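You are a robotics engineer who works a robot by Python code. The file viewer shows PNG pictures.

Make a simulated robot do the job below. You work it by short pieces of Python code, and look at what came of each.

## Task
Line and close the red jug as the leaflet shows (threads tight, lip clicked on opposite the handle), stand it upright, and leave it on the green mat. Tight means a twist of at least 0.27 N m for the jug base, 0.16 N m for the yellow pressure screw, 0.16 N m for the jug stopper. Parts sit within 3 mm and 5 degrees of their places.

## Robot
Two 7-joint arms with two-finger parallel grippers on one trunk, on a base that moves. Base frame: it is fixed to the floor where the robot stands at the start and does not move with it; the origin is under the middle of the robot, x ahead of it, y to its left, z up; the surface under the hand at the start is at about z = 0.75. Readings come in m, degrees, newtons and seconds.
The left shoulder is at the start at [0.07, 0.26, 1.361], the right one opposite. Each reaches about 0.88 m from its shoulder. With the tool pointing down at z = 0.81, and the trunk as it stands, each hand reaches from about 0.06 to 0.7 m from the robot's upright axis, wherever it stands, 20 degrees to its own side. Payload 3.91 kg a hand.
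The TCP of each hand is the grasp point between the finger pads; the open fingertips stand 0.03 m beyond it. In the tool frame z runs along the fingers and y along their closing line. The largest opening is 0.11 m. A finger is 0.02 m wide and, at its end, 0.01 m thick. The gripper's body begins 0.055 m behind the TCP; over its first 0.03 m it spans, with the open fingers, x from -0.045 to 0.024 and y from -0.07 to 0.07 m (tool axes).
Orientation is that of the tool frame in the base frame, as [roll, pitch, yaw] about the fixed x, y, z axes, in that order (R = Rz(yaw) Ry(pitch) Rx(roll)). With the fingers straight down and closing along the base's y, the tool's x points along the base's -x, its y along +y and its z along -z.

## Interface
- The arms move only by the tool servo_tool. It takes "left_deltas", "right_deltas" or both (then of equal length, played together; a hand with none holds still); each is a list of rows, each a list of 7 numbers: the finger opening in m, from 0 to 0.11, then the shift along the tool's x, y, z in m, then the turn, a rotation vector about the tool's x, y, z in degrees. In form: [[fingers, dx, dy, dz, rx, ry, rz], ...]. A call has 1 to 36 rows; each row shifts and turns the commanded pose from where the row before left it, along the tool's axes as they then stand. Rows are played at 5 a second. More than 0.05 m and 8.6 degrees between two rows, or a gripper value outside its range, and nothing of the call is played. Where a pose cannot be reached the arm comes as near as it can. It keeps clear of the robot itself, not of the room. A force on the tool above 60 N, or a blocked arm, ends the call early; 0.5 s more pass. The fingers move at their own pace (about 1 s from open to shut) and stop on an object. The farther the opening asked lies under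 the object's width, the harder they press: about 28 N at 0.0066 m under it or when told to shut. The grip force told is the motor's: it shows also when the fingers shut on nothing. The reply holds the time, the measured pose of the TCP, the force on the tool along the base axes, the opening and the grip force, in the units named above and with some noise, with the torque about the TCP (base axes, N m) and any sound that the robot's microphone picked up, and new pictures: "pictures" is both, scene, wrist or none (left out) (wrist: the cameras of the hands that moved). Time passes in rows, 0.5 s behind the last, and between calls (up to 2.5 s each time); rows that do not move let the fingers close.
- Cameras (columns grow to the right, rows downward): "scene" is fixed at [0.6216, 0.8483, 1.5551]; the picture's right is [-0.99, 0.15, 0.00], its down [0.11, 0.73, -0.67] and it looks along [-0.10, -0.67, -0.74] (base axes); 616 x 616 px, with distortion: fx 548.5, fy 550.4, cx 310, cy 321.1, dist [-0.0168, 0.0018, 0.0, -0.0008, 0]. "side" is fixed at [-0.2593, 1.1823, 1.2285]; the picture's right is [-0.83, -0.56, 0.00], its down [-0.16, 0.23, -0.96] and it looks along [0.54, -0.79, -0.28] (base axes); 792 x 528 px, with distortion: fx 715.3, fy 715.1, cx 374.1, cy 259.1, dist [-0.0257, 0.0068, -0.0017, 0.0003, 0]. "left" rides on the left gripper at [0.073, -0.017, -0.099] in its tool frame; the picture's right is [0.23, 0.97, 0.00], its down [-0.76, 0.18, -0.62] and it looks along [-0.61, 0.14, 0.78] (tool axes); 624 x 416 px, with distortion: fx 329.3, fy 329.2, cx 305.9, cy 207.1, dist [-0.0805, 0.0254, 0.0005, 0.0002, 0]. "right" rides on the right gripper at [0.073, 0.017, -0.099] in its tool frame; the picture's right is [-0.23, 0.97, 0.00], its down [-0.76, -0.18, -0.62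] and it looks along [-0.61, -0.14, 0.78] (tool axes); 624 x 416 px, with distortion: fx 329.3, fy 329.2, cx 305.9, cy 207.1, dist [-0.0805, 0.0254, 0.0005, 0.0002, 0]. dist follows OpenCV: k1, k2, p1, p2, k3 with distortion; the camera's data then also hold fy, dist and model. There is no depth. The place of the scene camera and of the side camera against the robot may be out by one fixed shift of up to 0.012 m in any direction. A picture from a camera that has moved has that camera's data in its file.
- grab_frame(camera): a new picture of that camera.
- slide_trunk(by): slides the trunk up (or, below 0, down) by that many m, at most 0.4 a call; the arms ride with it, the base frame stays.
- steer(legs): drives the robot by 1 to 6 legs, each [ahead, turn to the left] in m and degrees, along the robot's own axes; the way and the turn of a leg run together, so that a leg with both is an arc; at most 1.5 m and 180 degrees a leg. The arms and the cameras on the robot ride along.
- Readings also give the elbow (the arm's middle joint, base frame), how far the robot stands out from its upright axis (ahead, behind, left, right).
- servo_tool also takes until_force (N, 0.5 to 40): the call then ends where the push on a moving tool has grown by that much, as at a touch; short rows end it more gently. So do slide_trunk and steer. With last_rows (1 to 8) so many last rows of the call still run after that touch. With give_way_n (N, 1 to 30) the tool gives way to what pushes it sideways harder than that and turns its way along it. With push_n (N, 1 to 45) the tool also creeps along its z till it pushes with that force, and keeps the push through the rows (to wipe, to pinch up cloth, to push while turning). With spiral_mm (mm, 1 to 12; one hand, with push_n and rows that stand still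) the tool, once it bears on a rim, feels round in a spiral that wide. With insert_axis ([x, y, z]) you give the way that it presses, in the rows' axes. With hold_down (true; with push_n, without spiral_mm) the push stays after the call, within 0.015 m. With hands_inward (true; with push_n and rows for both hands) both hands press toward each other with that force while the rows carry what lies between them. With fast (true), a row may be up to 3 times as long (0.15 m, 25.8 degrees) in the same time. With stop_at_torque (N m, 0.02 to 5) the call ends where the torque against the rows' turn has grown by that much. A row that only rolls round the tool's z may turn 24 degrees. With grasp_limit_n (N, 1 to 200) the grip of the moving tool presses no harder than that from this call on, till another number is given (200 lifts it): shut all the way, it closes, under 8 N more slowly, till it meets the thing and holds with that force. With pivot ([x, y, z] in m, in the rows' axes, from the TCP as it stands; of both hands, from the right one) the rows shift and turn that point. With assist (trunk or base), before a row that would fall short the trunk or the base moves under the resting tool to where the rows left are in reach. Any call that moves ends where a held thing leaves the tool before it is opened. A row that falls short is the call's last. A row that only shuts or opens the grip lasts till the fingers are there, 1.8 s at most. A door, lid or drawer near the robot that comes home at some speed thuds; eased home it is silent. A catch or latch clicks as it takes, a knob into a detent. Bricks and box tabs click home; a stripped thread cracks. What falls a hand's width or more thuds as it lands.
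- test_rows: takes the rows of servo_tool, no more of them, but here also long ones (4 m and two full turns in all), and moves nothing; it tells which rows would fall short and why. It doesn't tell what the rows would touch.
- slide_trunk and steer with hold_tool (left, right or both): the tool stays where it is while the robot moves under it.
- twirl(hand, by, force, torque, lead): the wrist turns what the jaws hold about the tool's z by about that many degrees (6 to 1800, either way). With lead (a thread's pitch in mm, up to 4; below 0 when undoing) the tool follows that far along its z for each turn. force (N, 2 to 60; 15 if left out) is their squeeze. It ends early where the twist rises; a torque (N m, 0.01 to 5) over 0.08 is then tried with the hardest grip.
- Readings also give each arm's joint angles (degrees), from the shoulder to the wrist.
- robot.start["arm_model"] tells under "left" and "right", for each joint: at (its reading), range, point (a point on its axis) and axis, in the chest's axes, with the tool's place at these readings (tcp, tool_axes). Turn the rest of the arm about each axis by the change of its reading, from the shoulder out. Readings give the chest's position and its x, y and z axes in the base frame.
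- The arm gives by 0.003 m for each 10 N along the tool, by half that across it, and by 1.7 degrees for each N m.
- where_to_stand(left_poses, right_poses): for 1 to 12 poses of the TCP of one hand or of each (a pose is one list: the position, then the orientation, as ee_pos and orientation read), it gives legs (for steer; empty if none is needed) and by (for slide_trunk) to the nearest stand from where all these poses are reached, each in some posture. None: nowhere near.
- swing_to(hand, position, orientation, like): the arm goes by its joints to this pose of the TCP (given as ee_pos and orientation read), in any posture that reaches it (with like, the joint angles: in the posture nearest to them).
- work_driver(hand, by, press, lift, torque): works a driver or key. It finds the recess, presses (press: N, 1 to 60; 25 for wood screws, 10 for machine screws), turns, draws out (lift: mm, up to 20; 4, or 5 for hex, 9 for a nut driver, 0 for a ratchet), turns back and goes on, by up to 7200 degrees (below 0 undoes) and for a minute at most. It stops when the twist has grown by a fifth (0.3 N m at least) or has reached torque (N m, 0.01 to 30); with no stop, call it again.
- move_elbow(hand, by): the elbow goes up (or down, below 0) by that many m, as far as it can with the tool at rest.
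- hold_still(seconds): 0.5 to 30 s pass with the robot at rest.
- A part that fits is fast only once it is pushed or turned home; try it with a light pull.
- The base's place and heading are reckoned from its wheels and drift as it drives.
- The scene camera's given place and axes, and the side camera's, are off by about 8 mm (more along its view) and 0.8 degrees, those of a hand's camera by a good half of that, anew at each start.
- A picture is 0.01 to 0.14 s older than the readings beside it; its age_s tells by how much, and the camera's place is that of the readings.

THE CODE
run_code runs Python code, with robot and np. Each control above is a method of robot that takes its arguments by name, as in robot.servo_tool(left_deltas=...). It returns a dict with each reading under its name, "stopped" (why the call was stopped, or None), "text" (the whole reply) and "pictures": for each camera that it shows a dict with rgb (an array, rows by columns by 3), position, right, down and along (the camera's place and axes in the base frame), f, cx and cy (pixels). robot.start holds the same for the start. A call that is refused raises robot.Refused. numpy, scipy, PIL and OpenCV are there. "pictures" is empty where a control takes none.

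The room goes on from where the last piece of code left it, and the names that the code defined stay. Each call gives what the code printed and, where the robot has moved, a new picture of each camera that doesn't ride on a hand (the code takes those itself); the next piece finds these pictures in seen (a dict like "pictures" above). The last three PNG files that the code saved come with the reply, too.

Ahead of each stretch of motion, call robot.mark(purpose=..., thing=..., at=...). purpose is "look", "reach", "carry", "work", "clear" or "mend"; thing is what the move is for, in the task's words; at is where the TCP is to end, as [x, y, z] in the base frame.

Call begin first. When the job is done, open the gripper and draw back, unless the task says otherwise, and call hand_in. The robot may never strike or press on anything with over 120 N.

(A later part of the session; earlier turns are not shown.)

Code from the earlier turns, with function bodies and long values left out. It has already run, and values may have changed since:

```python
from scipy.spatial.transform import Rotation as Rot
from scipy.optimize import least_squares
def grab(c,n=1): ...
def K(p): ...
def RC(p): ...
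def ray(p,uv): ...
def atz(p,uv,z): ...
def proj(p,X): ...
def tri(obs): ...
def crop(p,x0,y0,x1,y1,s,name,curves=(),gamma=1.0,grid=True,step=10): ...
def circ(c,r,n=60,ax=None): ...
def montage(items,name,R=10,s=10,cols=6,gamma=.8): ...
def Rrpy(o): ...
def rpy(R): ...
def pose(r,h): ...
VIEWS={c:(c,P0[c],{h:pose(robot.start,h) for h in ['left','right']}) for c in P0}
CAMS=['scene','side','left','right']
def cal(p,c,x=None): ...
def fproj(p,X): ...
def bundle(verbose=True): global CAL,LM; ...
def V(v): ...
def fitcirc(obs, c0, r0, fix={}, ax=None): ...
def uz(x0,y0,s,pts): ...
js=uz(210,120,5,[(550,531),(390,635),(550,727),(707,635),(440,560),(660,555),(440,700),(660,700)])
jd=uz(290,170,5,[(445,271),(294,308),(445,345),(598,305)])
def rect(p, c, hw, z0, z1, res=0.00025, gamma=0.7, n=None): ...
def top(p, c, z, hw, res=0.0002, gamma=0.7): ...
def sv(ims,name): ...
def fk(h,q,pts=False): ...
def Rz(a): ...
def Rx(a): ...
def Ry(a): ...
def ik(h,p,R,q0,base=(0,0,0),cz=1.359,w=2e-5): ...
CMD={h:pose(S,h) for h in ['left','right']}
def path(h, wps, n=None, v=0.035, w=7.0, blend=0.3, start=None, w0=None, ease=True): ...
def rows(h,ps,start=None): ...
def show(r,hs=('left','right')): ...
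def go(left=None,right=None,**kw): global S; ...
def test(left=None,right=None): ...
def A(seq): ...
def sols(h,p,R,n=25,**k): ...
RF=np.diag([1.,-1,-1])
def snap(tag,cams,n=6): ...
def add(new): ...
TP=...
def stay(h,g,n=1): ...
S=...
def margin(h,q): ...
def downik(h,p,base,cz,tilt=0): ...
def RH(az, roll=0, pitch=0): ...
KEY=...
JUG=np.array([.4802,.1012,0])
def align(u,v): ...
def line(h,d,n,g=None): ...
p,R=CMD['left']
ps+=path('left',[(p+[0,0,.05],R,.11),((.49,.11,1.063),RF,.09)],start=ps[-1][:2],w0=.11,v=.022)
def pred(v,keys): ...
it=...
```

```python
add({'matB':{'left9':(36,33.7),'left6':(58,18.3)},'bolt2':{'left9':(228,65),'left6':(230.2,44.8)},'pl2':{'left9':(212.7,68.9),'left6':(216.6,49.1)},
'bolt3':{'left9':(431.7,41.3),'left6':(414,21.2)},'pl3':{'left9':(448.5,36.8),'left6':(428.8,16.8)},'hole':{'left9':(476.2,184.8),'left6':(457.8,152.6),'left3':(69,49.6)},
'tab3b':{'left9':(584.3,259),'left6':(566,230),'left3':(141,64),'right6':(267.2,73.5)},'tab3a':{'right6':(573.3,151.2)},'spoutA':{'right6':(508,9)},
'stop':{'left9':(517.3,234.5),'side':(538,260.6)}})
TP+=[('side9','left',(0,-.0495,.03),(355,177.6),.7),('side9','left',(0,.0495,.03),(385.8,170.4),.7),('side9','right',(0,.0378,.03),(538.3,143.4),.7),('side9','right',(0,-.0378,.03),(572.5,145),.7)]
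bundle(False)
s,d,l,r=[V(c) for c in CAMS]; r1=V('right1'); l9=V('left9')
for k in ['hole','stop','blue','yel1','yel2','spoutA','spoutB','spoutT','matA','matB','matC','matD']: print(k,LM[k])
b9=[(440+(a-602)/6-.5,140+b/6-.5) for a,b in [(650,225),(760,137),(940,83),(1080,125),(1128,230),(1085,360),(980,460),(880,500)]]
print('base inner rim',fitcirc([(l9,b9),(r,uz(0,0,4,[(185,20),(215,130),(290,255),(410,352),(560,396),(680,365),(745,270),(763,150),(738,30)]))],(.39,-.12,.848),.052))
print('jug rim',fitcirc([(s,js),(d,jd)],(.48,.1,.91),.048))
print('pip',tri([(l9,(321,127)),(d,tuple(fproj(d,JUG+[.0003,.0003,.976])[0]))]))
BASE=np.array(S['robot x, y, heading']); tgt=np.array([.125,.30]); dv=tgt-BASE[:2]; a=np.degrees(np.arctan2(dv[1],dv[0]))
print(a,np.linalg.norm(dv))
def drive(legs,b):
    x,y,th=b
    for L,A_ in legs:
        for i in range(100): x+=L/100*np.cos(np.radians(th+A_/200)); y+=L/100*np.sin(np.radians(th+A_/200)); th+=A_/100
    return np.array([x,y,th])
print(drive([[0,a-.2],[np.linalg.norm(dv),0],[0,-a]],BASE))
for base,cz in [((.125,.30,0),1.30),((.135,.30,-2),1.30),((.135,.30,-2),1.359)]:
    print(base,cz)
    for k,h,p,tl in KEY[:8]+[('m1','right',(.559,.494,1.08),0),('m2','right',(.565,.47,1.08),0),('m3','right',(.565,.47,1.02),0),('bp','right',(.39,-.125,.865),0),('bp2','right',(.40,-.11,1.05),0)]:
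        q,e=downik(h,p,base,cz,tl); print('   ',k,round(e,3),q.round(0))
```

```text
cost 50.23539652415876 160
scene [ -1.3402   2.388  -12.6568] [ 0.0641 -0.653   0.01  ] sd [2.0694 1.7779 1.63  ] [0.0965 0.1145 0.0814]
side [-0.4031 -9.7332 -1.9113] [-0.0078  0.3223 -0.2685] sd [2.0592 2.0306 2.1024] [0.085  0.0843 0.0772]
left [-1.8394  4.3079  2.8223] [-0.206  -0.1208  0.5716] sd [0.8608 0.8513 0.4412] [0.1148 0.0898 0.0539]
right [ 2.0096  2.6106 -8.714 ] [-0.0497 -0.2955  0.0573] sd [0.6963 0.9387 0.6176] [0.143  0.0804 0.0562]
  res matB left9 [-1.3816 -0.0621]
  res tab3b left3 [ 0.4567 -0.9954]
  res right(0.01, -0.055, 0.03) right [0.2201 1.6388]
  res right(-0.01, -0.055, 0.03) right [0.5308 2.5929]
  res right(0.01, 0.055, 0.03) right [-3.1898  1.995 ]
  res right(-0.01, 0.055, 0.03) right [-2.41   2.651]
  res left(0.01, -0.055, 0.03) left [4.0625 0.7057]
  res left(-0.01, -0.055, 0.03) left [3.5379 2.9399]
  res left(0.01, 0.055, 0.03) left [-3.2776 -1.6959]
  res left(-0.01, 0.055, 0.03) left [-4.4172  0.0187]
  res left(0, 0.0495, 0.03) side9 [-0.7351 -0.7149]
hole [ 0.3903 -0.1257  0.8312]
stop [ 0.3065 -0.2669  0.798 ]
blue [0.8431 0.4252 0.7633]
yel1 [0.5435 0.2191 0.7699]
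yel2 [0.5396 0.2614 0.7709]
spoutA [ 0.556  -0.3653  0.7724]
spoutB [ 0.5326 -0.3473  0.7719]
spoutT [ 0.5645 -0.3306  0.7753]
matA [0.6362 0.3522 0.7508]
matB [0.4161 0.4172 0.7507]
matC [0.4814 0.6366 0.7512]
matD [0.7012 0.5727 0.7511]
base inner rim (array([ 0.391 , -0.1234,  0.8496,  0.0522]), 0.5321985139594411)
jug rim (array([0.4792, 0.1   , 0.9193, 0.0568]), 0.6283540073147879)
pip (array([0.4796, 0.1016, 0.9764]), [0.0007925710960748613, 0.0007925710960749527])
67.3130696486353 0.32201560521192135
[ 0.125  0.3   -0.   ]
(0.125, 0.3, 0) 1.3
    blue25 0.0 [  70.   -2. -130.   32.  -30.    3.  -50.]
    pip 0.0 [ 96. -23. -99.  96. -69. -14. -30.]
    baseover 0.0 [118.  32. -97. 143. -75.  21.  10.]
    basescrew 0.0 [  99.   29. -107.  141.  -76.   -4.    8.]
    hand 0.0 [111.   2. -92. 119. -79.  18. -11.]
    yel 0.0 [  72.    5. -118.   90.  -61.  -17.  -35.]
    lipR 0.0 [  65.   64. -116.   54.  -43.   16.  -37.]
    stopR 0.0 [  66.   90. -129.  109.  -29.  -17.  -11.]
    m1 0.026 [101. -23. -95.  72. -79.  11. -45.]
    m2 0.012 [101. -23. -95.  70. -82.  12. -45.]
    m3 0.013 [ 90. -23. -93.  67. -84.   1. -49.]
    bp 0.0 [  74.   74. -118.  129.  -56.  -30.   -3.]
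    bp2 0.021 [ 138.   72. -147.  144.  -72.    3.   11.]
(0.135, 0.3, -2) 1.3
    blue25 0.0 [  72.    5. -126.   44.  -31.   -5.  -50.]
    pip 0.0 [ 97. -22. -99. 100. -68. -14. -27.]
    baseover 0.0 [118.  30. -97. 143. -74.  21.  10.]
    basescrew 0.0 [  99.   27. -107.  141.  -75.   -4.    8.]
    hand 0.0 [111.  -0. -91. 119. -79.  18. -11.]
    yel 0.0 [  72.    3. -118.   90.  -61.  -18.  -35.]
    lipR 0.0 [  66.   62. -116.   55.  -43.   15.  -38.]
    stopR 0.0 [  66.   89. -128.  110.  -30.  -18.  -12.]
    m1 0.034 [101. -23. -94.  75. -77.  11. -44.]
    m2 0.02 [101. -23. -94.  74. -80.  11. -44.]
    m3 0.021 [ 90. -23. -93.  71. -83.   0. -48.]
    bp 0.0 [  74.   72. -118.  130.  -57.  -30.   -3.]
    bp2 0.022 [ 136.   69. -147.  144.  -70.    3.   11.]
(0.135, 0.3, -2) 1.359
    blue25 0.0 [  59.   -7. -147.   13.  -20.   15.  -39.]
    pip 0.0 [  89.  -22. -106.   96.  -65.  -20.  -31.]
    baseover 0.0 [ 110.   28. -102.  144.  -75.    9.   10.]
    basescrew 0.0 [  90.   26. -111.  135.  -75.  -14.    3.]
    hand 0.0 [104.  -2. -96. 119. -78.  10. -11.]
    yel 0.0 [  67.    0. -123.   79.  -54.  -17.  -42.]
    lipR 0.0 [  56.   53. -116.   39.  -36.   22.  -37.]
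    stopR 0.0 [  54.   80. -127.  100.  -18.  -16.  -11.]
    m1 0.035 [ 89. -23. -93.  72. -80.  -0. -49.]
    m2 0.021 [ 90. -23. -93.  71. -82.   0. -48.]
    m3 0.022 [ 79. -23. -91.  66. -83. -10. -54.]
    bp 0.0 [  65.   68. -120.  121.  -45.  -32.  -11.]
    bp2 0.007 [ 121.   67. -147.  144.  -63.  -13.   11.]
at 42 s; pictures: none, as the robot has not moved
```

```python
tgt=np.array([.12,.26]); dv=tgt-BASE[:2]; a=np.degrees(np.arctan2(dv[1],dv[0]))
for k,h,p,tl in [('blue15','left',(.837,.425,.782),15),('blue20','left',(.835,.425,.782),20)]+KEY[1:6]+[('bp','right',(.39,-.125,.865),0),('bp2','right',(.42,-.08,1.1),0)]:
    q,e=downik(h,p,(.12,.26,-10),1.359,tl); print('   ',k,round(e,3),q.round(0))
robot.mark(purpose='reach',thing='blue pad',at=[.836,.425,.782])
S=robot.steer(legs=[[0,float(a-BASE[2])],[float(np.linalg.norm(dv)),0],[0,float(-a-10)]])
for h in CMD: CMD[h]=pose(S,h)
show(S); print(S['robot x, y, heading'],S['chest position'])
snap('10',['left','right','scene','side'])
it=pred('left10',['matB','matC','bolt1','bolt2','pl1','pl2','yel1','yel2','hole'])+pred('right10',['hole','stop','spoutA','spoutB','spoutT','tab3a','tab3b'])
montage(it,'a.png',R=20,s=5)
sv([crop(V('left10'),0,0,624,416,1,None,step=20),crop(V('right10'),0,0,624,416,1,None,step=20)],'b.png')
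```

```text
blue15 0.0 [  62.    4. -147.   17.  -24.   25.  -34.]
    blue20 0.0 [  64.   11. -128.   30.  -29.    6.  -47.]
    pip 0.0 [  89.   -9. -105.  110.  -69.  -25.  -22.]
    baseover 0.0 [107.  14. -98. 129. -77.  10.  -3.]
    basescrew 0.0 [  90.   12. -107.  122.  -75.   -9.   -9.]
    hand 0.0 [104. -15. -96. 100. -78.  12. -24.]
    yel 0.0 [  66.  -16. -127.   61.  -53.   -6.  -50.]
    bp 0.0 [  69.   51. -117.  117.  -55.  -31.  -15.]
    bp2 0.0 [ 104.   46. -108.  143.  -78.   -1.   11.]
t 50.3 stopped: None
  left [0.6235, 0.2677, 1.0565] [179.8, 0.3, -10.6] F [0.0, 0.3, -0.7] M [0.0, -0.02, 0.03] w 0.089 0.1 q [102.1, 12.9, -117.9, 103.9, -62.8, 5.9, -0.2] err mm [0. 0. 0.]
  right [0.3694, -0.1919, 1.0712] [-179.9, -0.1, 88.9] F [0.8, 0.3, 0.4] M [-0.01, -0.02, -0.03] w 0.0656 0.1 q [105.8, 66.9, -118.3, 140.6, -76.4, -6.4, -118.5] err mm [0. 0. 0.]
[0.1196, 0.2543, -10.7] [0.1222, 0.2527, 1.362]
at 50 s; pictures: scene, side, a.png, b.png
```

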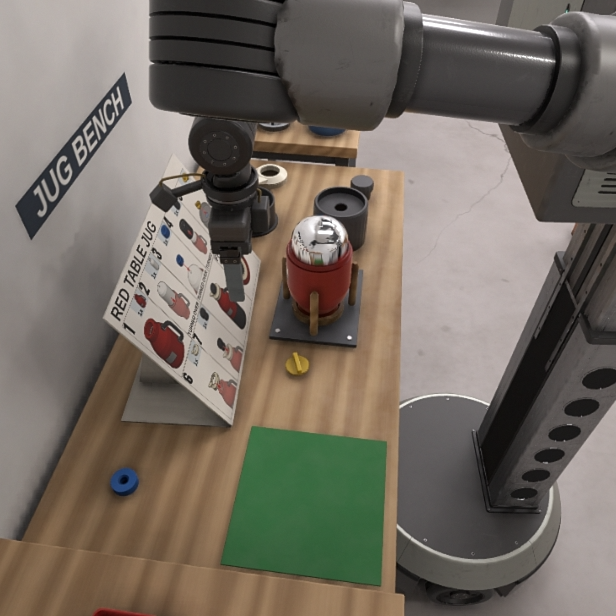

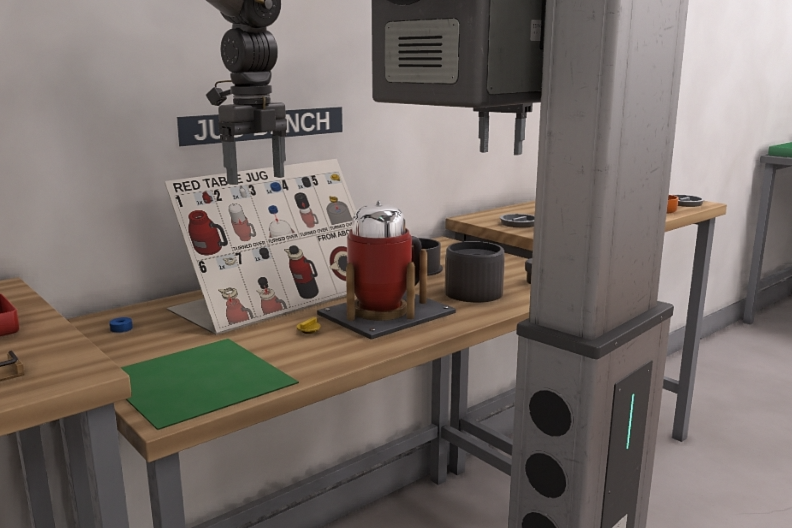

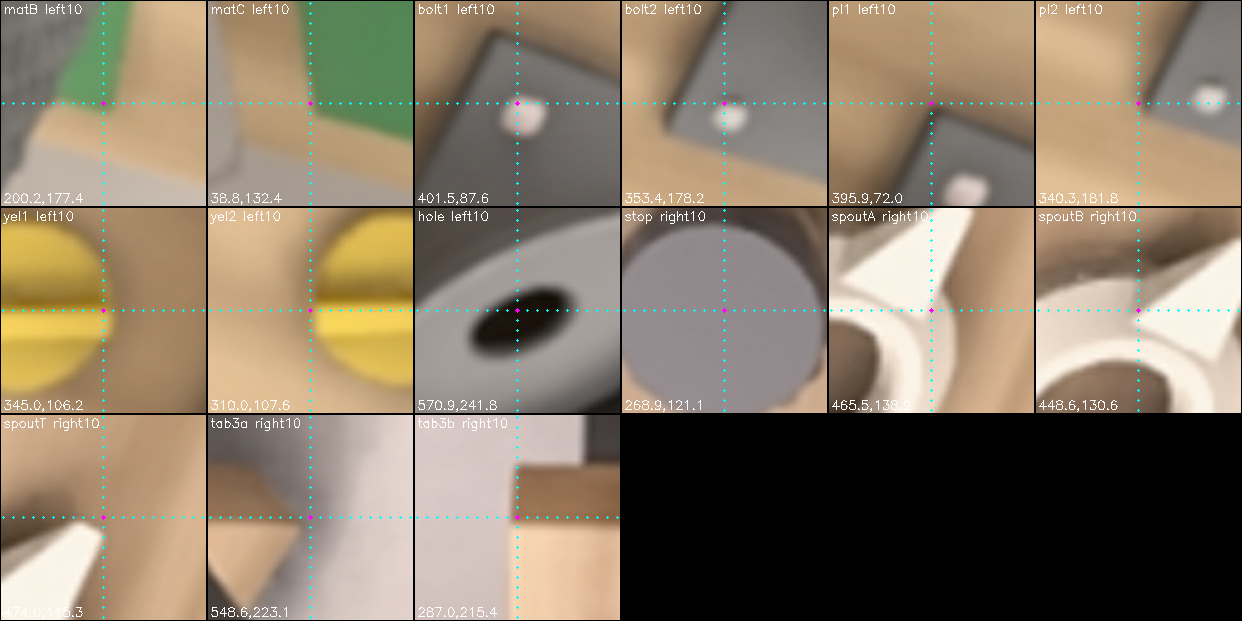

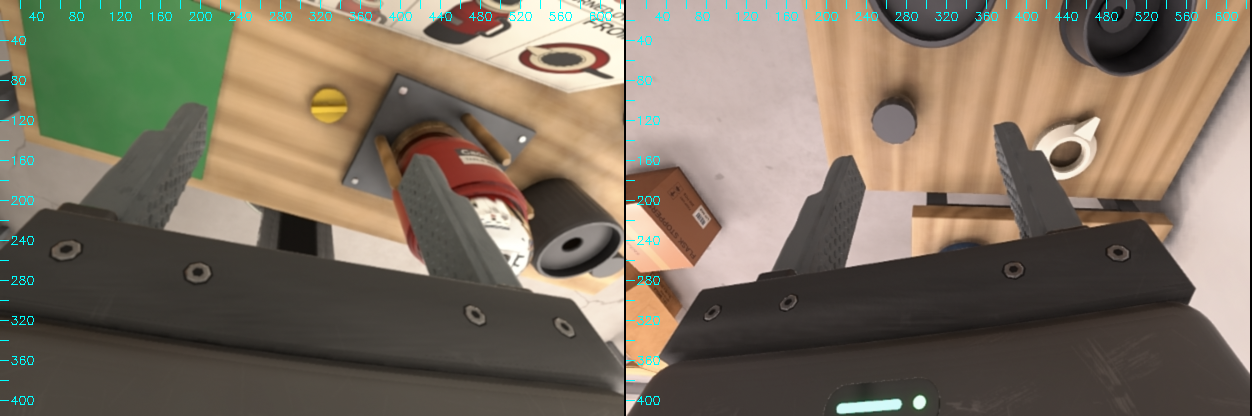

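```python
def shiftpic(p,D):
    q=dict(p); Q=Rz(D[2]); q['position']=Q@(p['position']-C0)+C0+[D[0],D[1],D[3]]
    for k in ['right','down','along']: q[k]=Q@p[k]
    return q
C0=np.array([.48,.1,0])
def fitdrift(obs,tps=()):
    def res(D):
        o=[]
        for v,k,uv in obs: o+=list(fproj(shiftpic(V(v),D),LM[k])[0]-uv)
        for v,h,t,uv in tps:
            p,R=VIEWS[v][2][h]; X=Rz(D[2])@(p+R@np.array(t)-C0)+C0+[D[0],D[1],D[3]]; o+=list(fproj(V(v),X)[0]-uv)
        return np.r_[o,D[3]/.001]
    so=least_squares(res,np.zeros(4),x_scale=[.001,.001,.1,.001]); print('drift',so.x,'rms px',np.sqrt(np.mean(so.fun**2)),so.fun.round(1)); return so.x
o10=[('left10','matB',(202.3,180)),('left10','matC',(40,134.8)),('left10','bolt1',(402.7,89.8)),('left10','bolt2',(354.6,180.7)),('left10','pl1',(397,74.3)),('left10','pl2',(342,184.2)),('left10','hole',(571.7,244.5)),('left10','yel1',(346.7,108)),('left10','yel2',(311,109.8)),
('right10','stop',(268.3,123.6)),('right10','spoutA',(464.3,140.6)),('right10','spoutB',(447.2,133.2)),('right10','spoutT',(471.8,117.7)),('right10','tab3a',(546.5,224.7)),('right10','tab3b',(285.7,217))]
fitdrift(o10[:9]);fitdrift(o10[9:])
DR=fitdrift(o10)
def pose(r,h):
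    Q=Rz(DR[2]); return Q@(np.array(r[h+'_ee_pos'],float)-C0)+C0+[DR[0],DR[1],DR[3]],Q@Rrpy(r[h+'_orientation'])
def snap(tag,cams,n=6):
    for c in cams:
        p=grab(c,n)
        VIEWS[c+tag]=(c,shiftpic(p,DR) if c in('left','right') else p,{h:pose(S,h) for h in ['left','right']})
def show(r,hs=('left','right')):
    print('t',r['time'],'stopped:',r['stopped'],'chest z',r['chest position'][2])
    for h in hs:
        p,R=pose(r,h)
        print(' ',h,p.round(4),rpy(R).round(1),'F',r[h+'_force'],'M',r[h+'_moment'],'w',r[h+'_width'],r[h+'_finger_force'],'q',r[h+'_joint angles'],'err mm',((p-CMD[h][0])*1000).round(1),'deg',Rot.from_matrix(R@CMD[h][1].T).as_rotvec(degrees=True).round(1))
    ex={k:v for k,v in r.items() if k not in robot.start and not k.startswith('stopped')}
    if ex: print('  ',ex)
for h in CMD: CMD[h]=pose(S,h)
snap('10',['left','right','scene','side'])
def handpts(h,p,R,g):
    sg=1 if h=='right' else -1; P=[]
    for y in (-1,1):
        for z in (.025,0,-.025,-.05): P.append((0,y*(g/2+.007),z,.011))
        for x in (-.04,.019):
            for z in (-.06,-.085,-.105):
                for yy in (0,.035,.065): P.append((x,y*yy,z,.008))
    P+=[(.083,sg*.02,-.112,.028),(0,0,-.13,.045),(0,0,-.19,.055),(0,0,-.24,.055)]
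    P=np.array(P); return p+P[:,:3]@R.T,P[:,3]
def leafdist(X):
    o=LM['leafBL'];a=LM['leafBR']-o;b=LM['leafTL']-o
    u=np.clip((X-o)@a/(a@a),0,1);v=np.clip((X-o)@b/(b@b),0,1); return np.linalg.norm(X-o-np.outer(u,a)-np.outer(v,b),axis=1)
def clear(h,ps):
    o=[]
    for p,R,g in ps:
        X,rr=handpts(h,p,R,g); o.append([(leafdist(X)-rr).min(),(.808-X@[.959,-.284,0]-rr).min(),(X[:,2]-rr-.75).min()])
    print('clearance leaflet, wall, table',np.min(o,0))
BL=np.array([.8431,.4252,.7565])
RB=Rz(-12)@Ry(-20)@RF
gp=BL+[0,0,-.001]-RB[:,2]*.030
ps=path('left',[((.70,.44,1.0),Rz(-12)@Ry(-12)@RF,.075),(gp-RB[:,2]*.055,RB,.065)],v=.04)
clear('left',ps); test(left=ps+[(gp,RB,.06)]); print(gp,len(ps))
```

```text
drift [ 0.0026  0.002  -0.0292 -0.0009] rms px 0.505772932019371 [-0.6 -0.7  0.6 -0.1  0.   0.4  0.  -0.5  0.2  0.3 -0.5 -0.5 -0.1 -1.  -0.3  0.7  0.5  0.3 -0.9]
drift [0.0016 0.0029 0.0709 0.0001] rms px 0.28908282680665215 [-0.3 -0.1 -0.4  0.5 -0.2 -0.3  0.5  0.   0.1  0.1  0.4 -0.   0.1]
drift [ 0.0026  0.0021 -0.0214 -0.0008] rms px 0.4750954192015718 [-0.5 -0.7  0.7 -0.2  0.2  0.3  0.1 -0.6  0.3  0.3 -0.4 -0.5 -0.1 -1.  -0.2  0.7  0.6  0.3 -0.9 -0.1 -0.4  0.3 -0.2 -0.6  0.5 -0.3  0.6 -0.1  0.1
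  0.1 -0.8]
clearance leaflet, wall, table [0.0351 0.0832 0.0509]
every row is in reach
[0.8331 0.4273 0.7837] 12
at 50 s; pictures: scene, side
```

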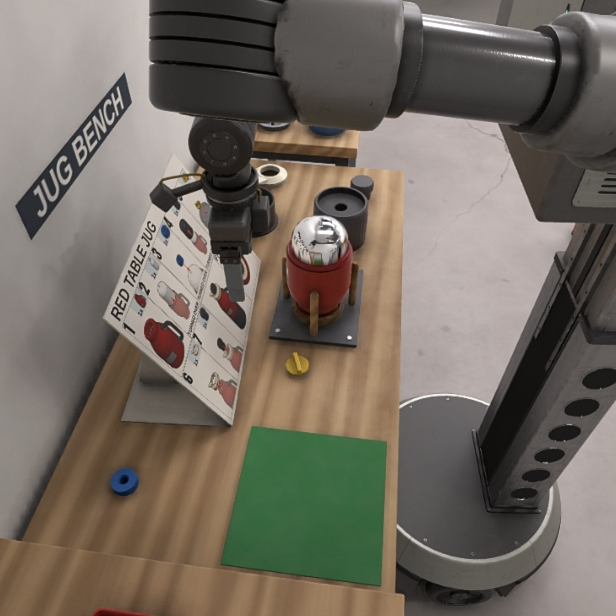

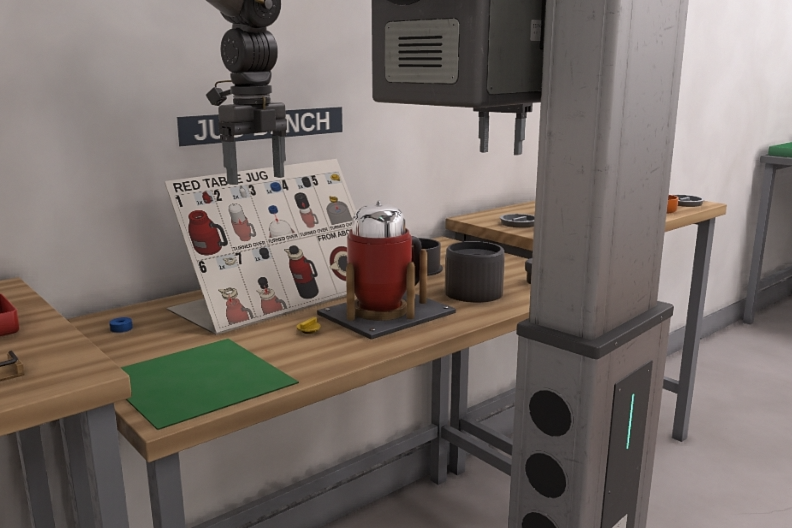

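```python
robot.mark(purpose='reach',thing='blue pad',at=list(gp))
ps=path('left',[((.69,.45,1.0),Rz(-12)@Ry(-12)@RF,.075),(gp-RB[:,2]*.05,RB,.065)],v=.035)
go(left=ps)
snap('11',['left','scene','side'])
crop(V('left11'),160,0,470,230,4,'a.png',[circ(LM['blue'],.02),circ(LM['blue'],.007)])
sv([rect(V('side11'),BL,.07,.73,.9),rect(V('scene11'),BL,.07,.71,.9)],'b.png')
```

```text
t 53.7 stopped: None chest z 1.3622
  left [0.8163 0.4309 0.8313] [-179.9  -19.9  -12. ] F [0.1, -0.2, 0.3] M [-0.03, 0.0, 0.01] w 0.064 0.1 q [72.4, 24.5, -122.5, 58.7, -32.4, -7.9, -50.5] err mm [0.  0.  0.6] deg [0.1 0.1 0. ]
   {"left joints allow a turn about the tool's z of": [140.0, -360.0]}
at 54 s; pictures: scene, side, a.png, b.png
```

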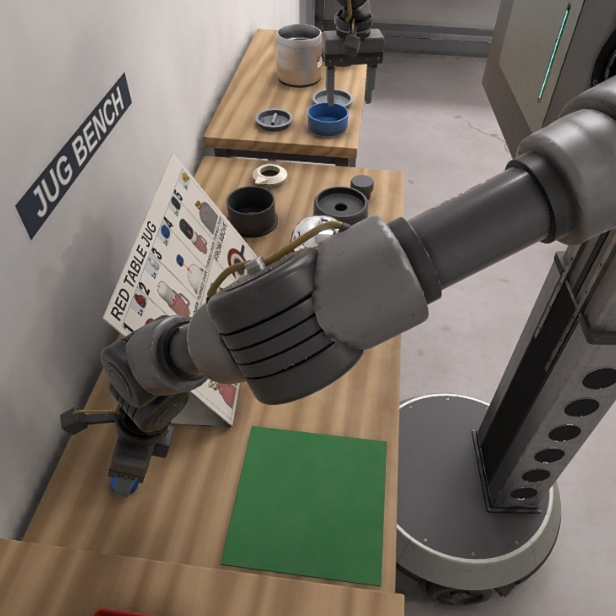

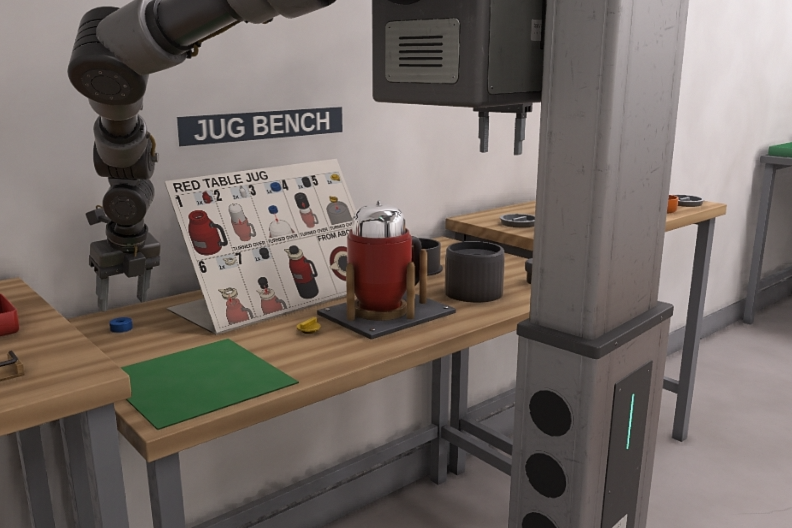

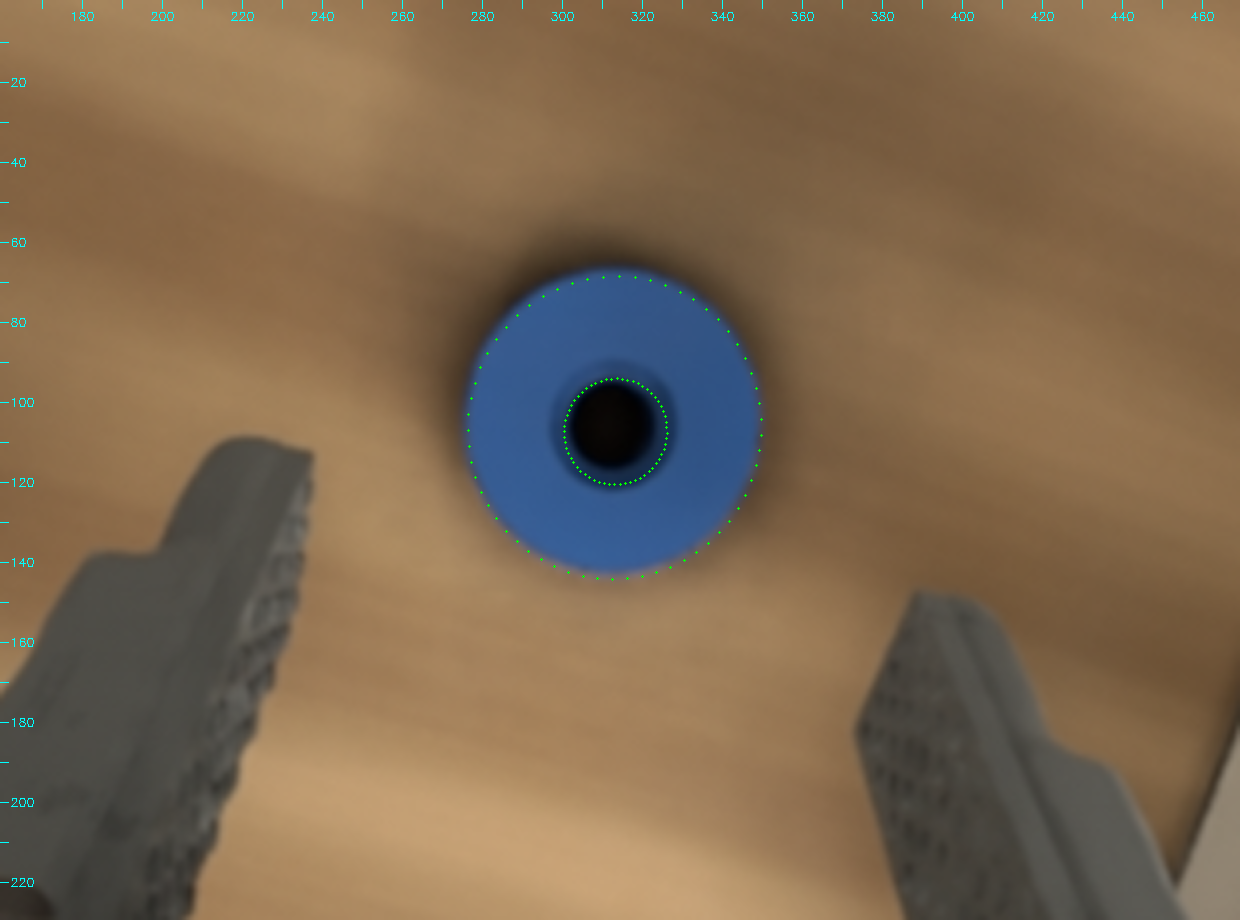

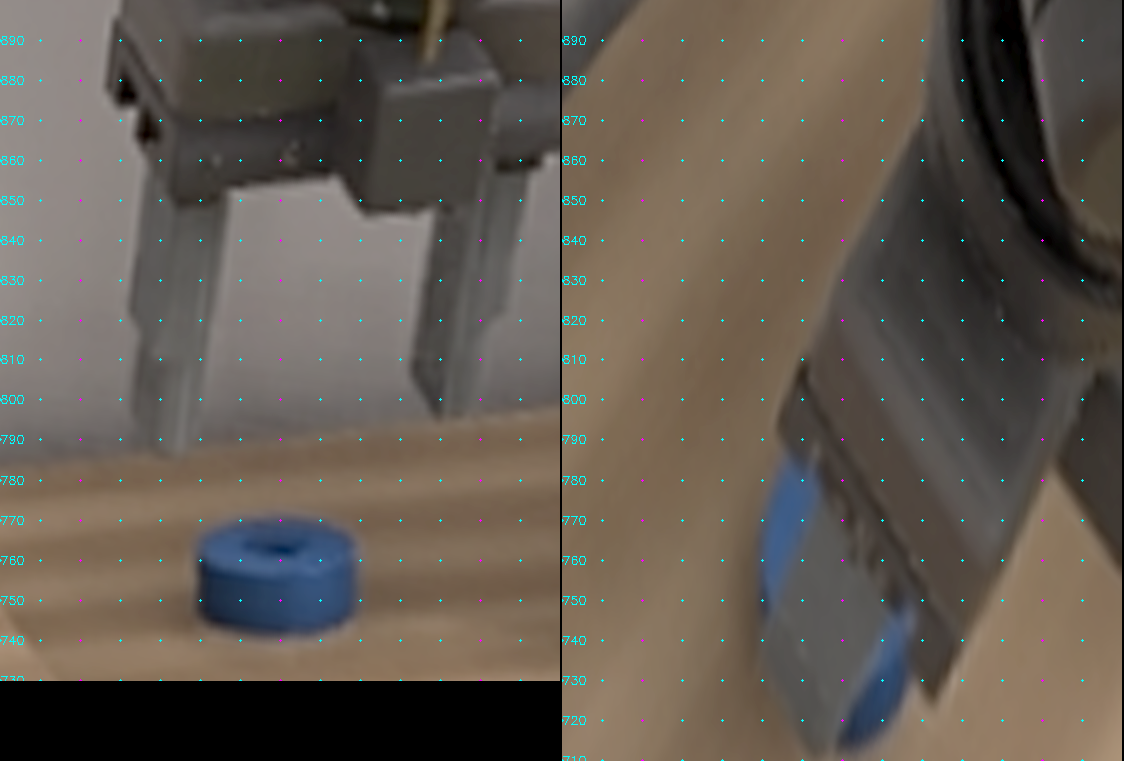

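```python
c=atz(V('left11'),(312.7,105),.7635); print(c)
gp=np.array([c[0],c[1],.755])-RB[:,2]*.030
go(left=path('left',[(gp,RB,.055)],v=.017))
go(left=stay('left',0,2),grasp_limit_n=22)
snap('12',['left'])
p,R=pose(S,'left')
crop(V('left12'),160,30,470,260,4,'a.png',[circ(c,.02),circ(c,.0085)])
PADt=R.T@(np.array([c[0],c[1],.75])-p); print(PADt)
RP=Rz(-60)@Ry(-20)@RF
PIP=np.array([.4796,.1014,.9765])
hp=PIP+[0,0,.012]-RP@PADt
ps=path('left',[(gp+[-.02,.01,.06],RB,0),((.66,.44,.97),Rz(-20)@Ry(-20)@RF,0),((.52,.25,1.05),Rz(-50)@Ry(-20)@RF,0),(hp+[0,0,.02],RP,0),(hp,RP,0)],v=.037,blend=.45)
clear('left',ps);test(left=ps);print(len(ps),hp)
```

```text
[0.8444 0.4257 0.7635]
t 55.1 stopped: None chest z 1.3618
  left [0.8339 0.4285 0.7842] [180.  -19.8 -11.9] F [-0.3, -0.5, 0.1] M [0.01, -0.01, 0.01] w 0.0559 0.1 q [64.8, 16.3, -123.5, 37.3, -28.5, 2.0, -54.7] err mm [-0.5  0.7  1. ] deg [0.  0.2 0.1]
   {"left joints allow a turn about the tool's z of": [130.0, -360.0]}
t 56.3 stopped: None chest z 1.3618
  left [0.8343 0.4283 0.784 ] [-179.9  -20.   -12. ] F [-0.6, 0.2, 1.3] M [-0.01, 0.01, -0.03] w 0.039 19.7 q [64.9, 16.5, -123.4, 37.9, -28.4, 1.4, -54.7] err mm [-0.1  0.5  0.8] deg [ 0.1 -0.   0. ]
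   {'left_mean force': [-0.23, 0.08, 0.63], 'right_mean force': [-0.01, -0.2, -0.09], "left joints allow a turn about the tool's z of": [130.0, -360.0]}
[-0.0018  0.0005  0.0355]
clearance leaflet, wall, table [0.0399 0.0673 0.0097]
every row is in reach
21 [0.4748 0.1107 1.0225]
at 56 s; pictures: scene, side, a.png
```

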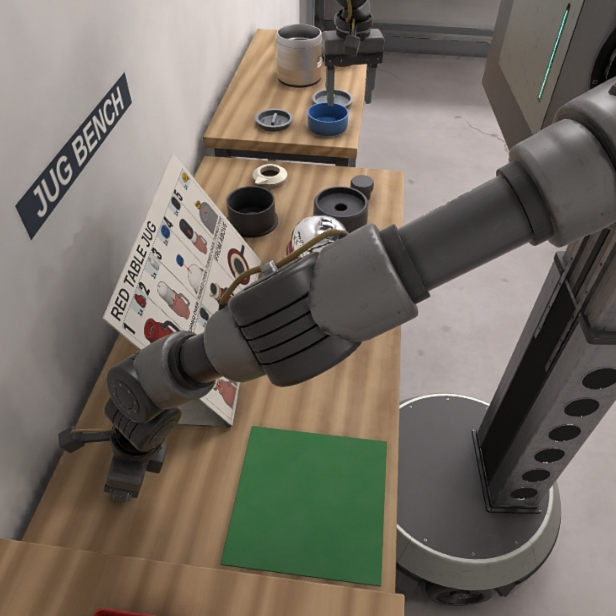

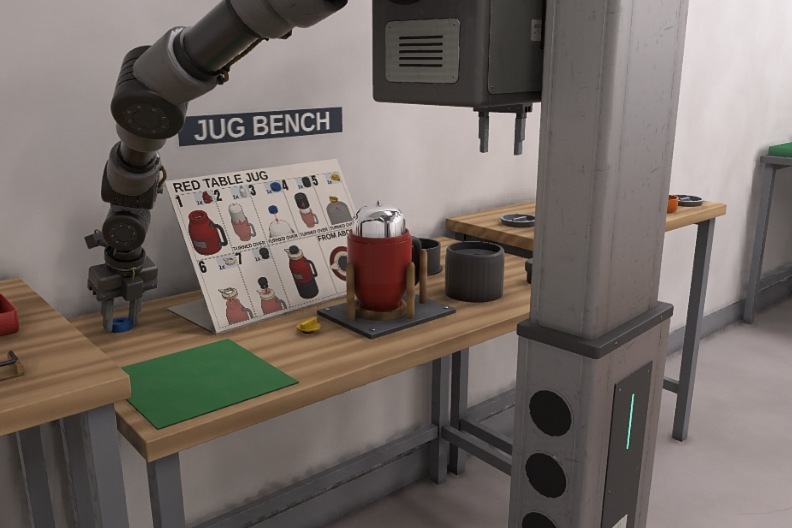

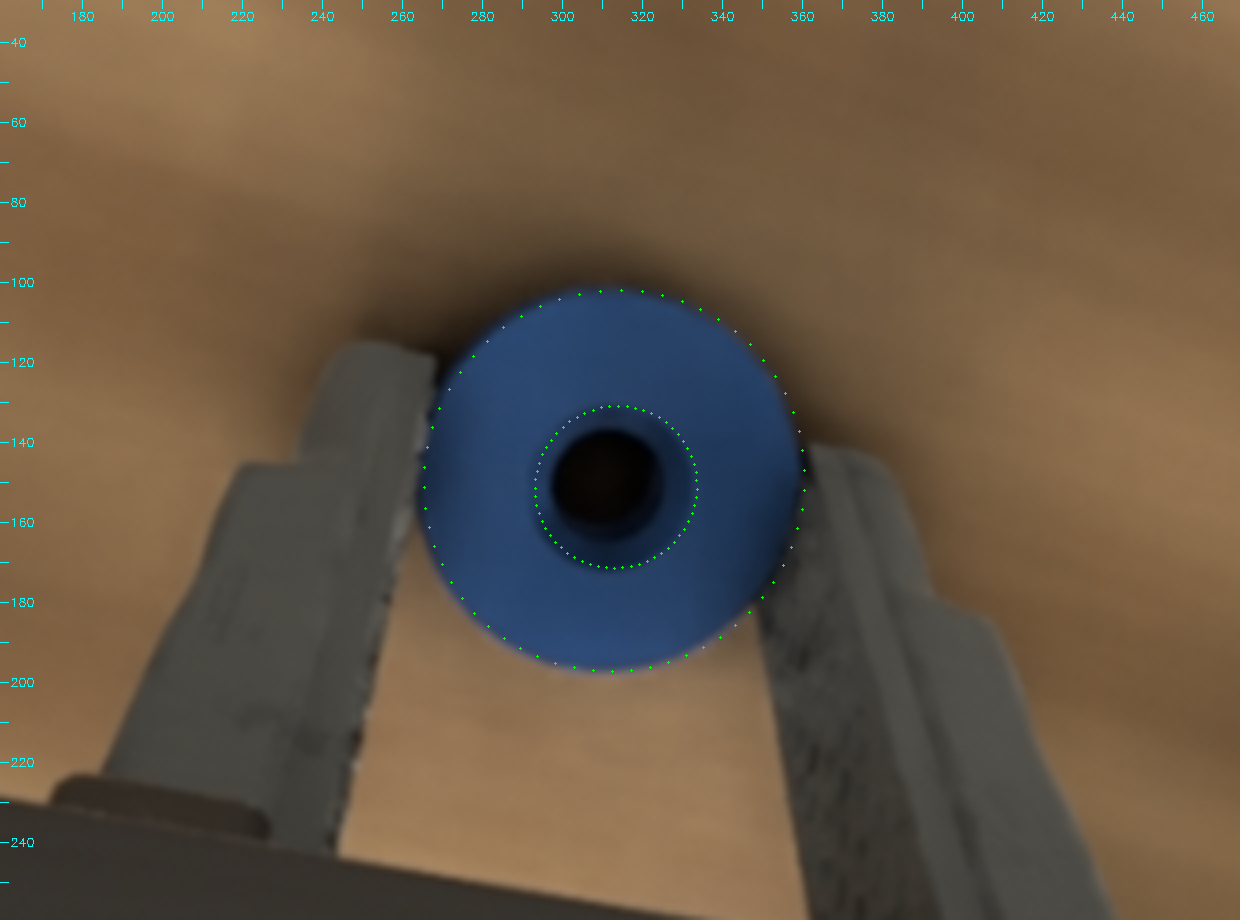

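```python
PADt[1]=0; hp=PIP+[0,0,.010]-RP@PADt
robot.mark(purpose='carry',thing='blue pad',at=list(hp-[0,0,.02]))
ps=path('left',[(gp+[-.02,.01,.06],RB,0),((.66,.44,.97),Rz(-20)@Ry(-20)@RF,0),((.52,.25,1.05),Rz(-50)@Ry(-20)@RF,0),(hp+[0,0,.025],RP,0),(hp,RP,0)],v=.035,blend=.45)
go(left=ps)
snap('13',['left','scene','side'])
p,R=pose(S,'left'); c=p+R@PADt
crop(V('left13'),160,30,470,260,4,'a.png',[circ(c+[0,0,.0135],.02),circ(PIP,.002)])
sv([rect(V('side13'),JUG,.06,.93,1.04,.0002),rect(V('scene13'),JUG,.06,.93,1.04,.0002)],'b.png')
```

```text
t 61.2 stopped: None chest z 1.3628
  left [0.4748 0.1115 1.0219] [180.  -19.8 -59.8] F [1.2, 0.2, -0.6] M [0.0, -0.03, -0.03] w 0.039 19.4 q [93.0, -9.7, -112.9, 114.6, -61.2, -25.8, -18.4] err mm [0.4 1.1 1.4] deg [0.2 0.1 0.2]
   {"left joints allow a turn about the tool's z of": [160.0, -190.0]}
at 61 s; pictures: scene, side, a.png, b.png
```

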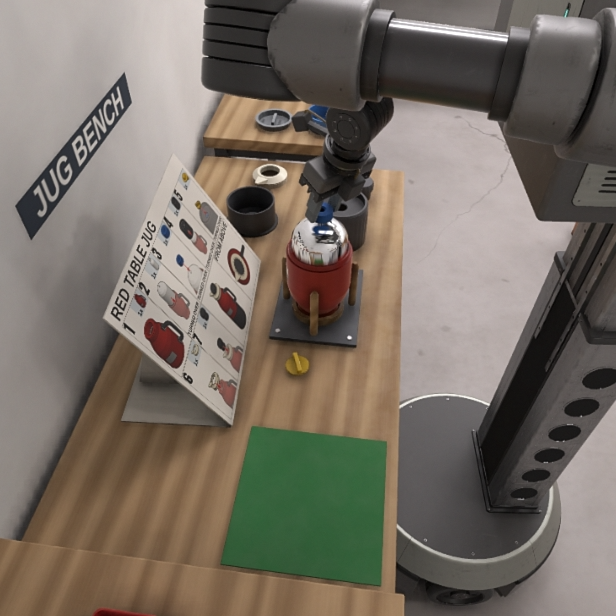

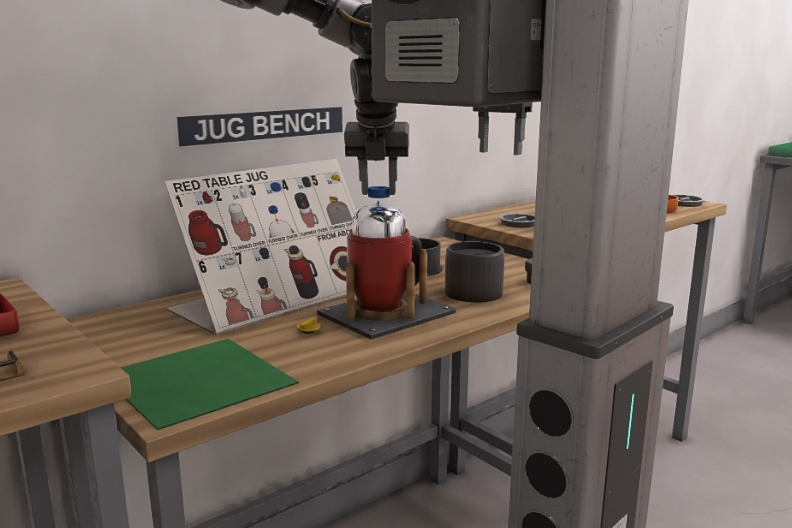

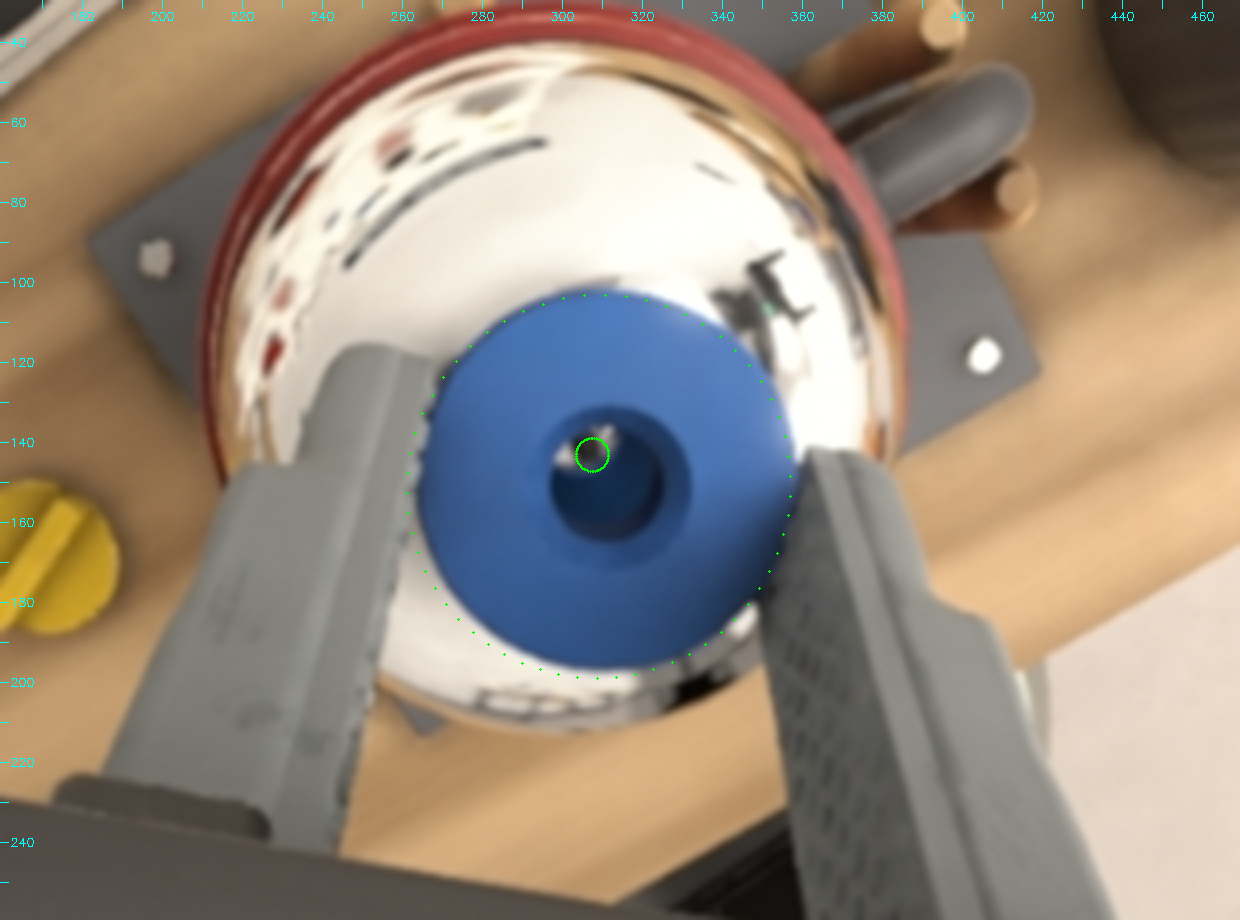

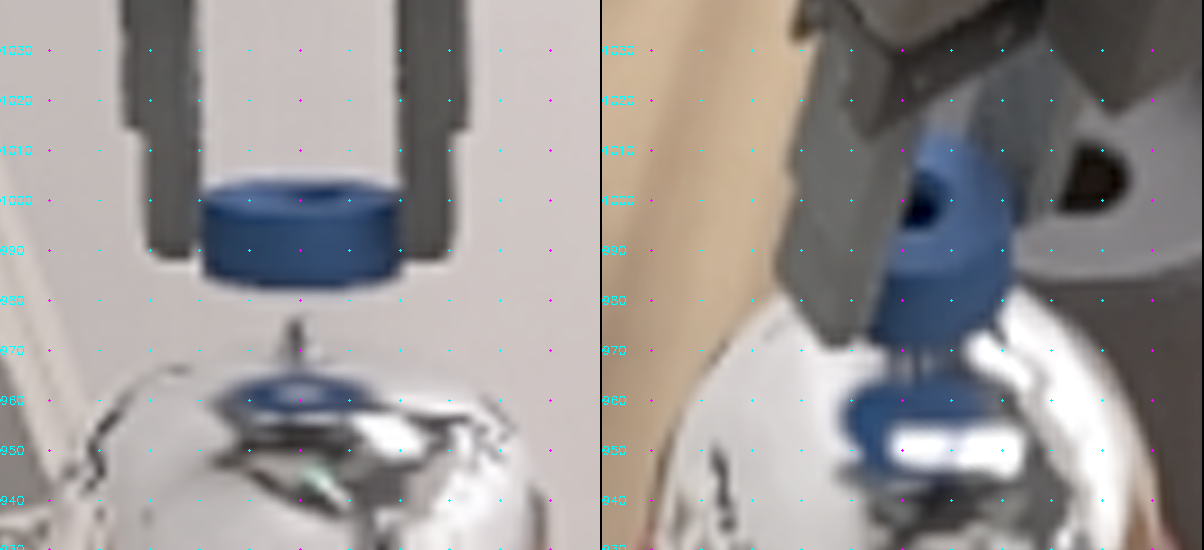

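```python
v=V('left13'); a=atz(v,(306.5,142),.9765); b=atz(v,(311.6,149.4),1.001); print(a,b,a-b)
dxy=np.r_[(a-b)[:2],0]
p,R=CMD['left']
ps=[(p+dxy+[0,0,-z],R,0) for z in [.002,.006,.010,.013,.016,.018,.020,.022,.024,.026,.028]]
go(left=ps,until_force=4)
snap('14',['left','scene','side'])
crop(V('left14'),160,30,470,260,4,'a.png')
sv([rect(V('side14'),JUG,.06,.93,1.04,.0002),rect(V('scene14'),JUG,.06,.93,1.04,.0002)],'b.png')
```

```text
[0.4804 0.1013 0.9765] [0.4805 0.101  1.001 ] [-0.      0.0003 -0.0245]
t 63.2 stopped: stopped in row 7 (left hand): the force on the tool changed by as much as was asked; the commanded pose now lies on the row's line, as far along as the tool got chest z 1.3623
  left [0.475  0.1109 1.0057] [180.  -19.8 -59.8] F [0.2, 0.6, 0.3] M [-0.01, 0.02, -0.01] w 0.039 19.5 q [91.5, -9.9, -114.9, 113.2, -59.3, -27.1, -20.0] err mm [0. 0. 0.] deg [0. 0. 0.]
   {"left joints allow a turn about the tool's z of": [160.0, -190.0]}
at 63 s; pictures: scene, side, a.png, b.png
```

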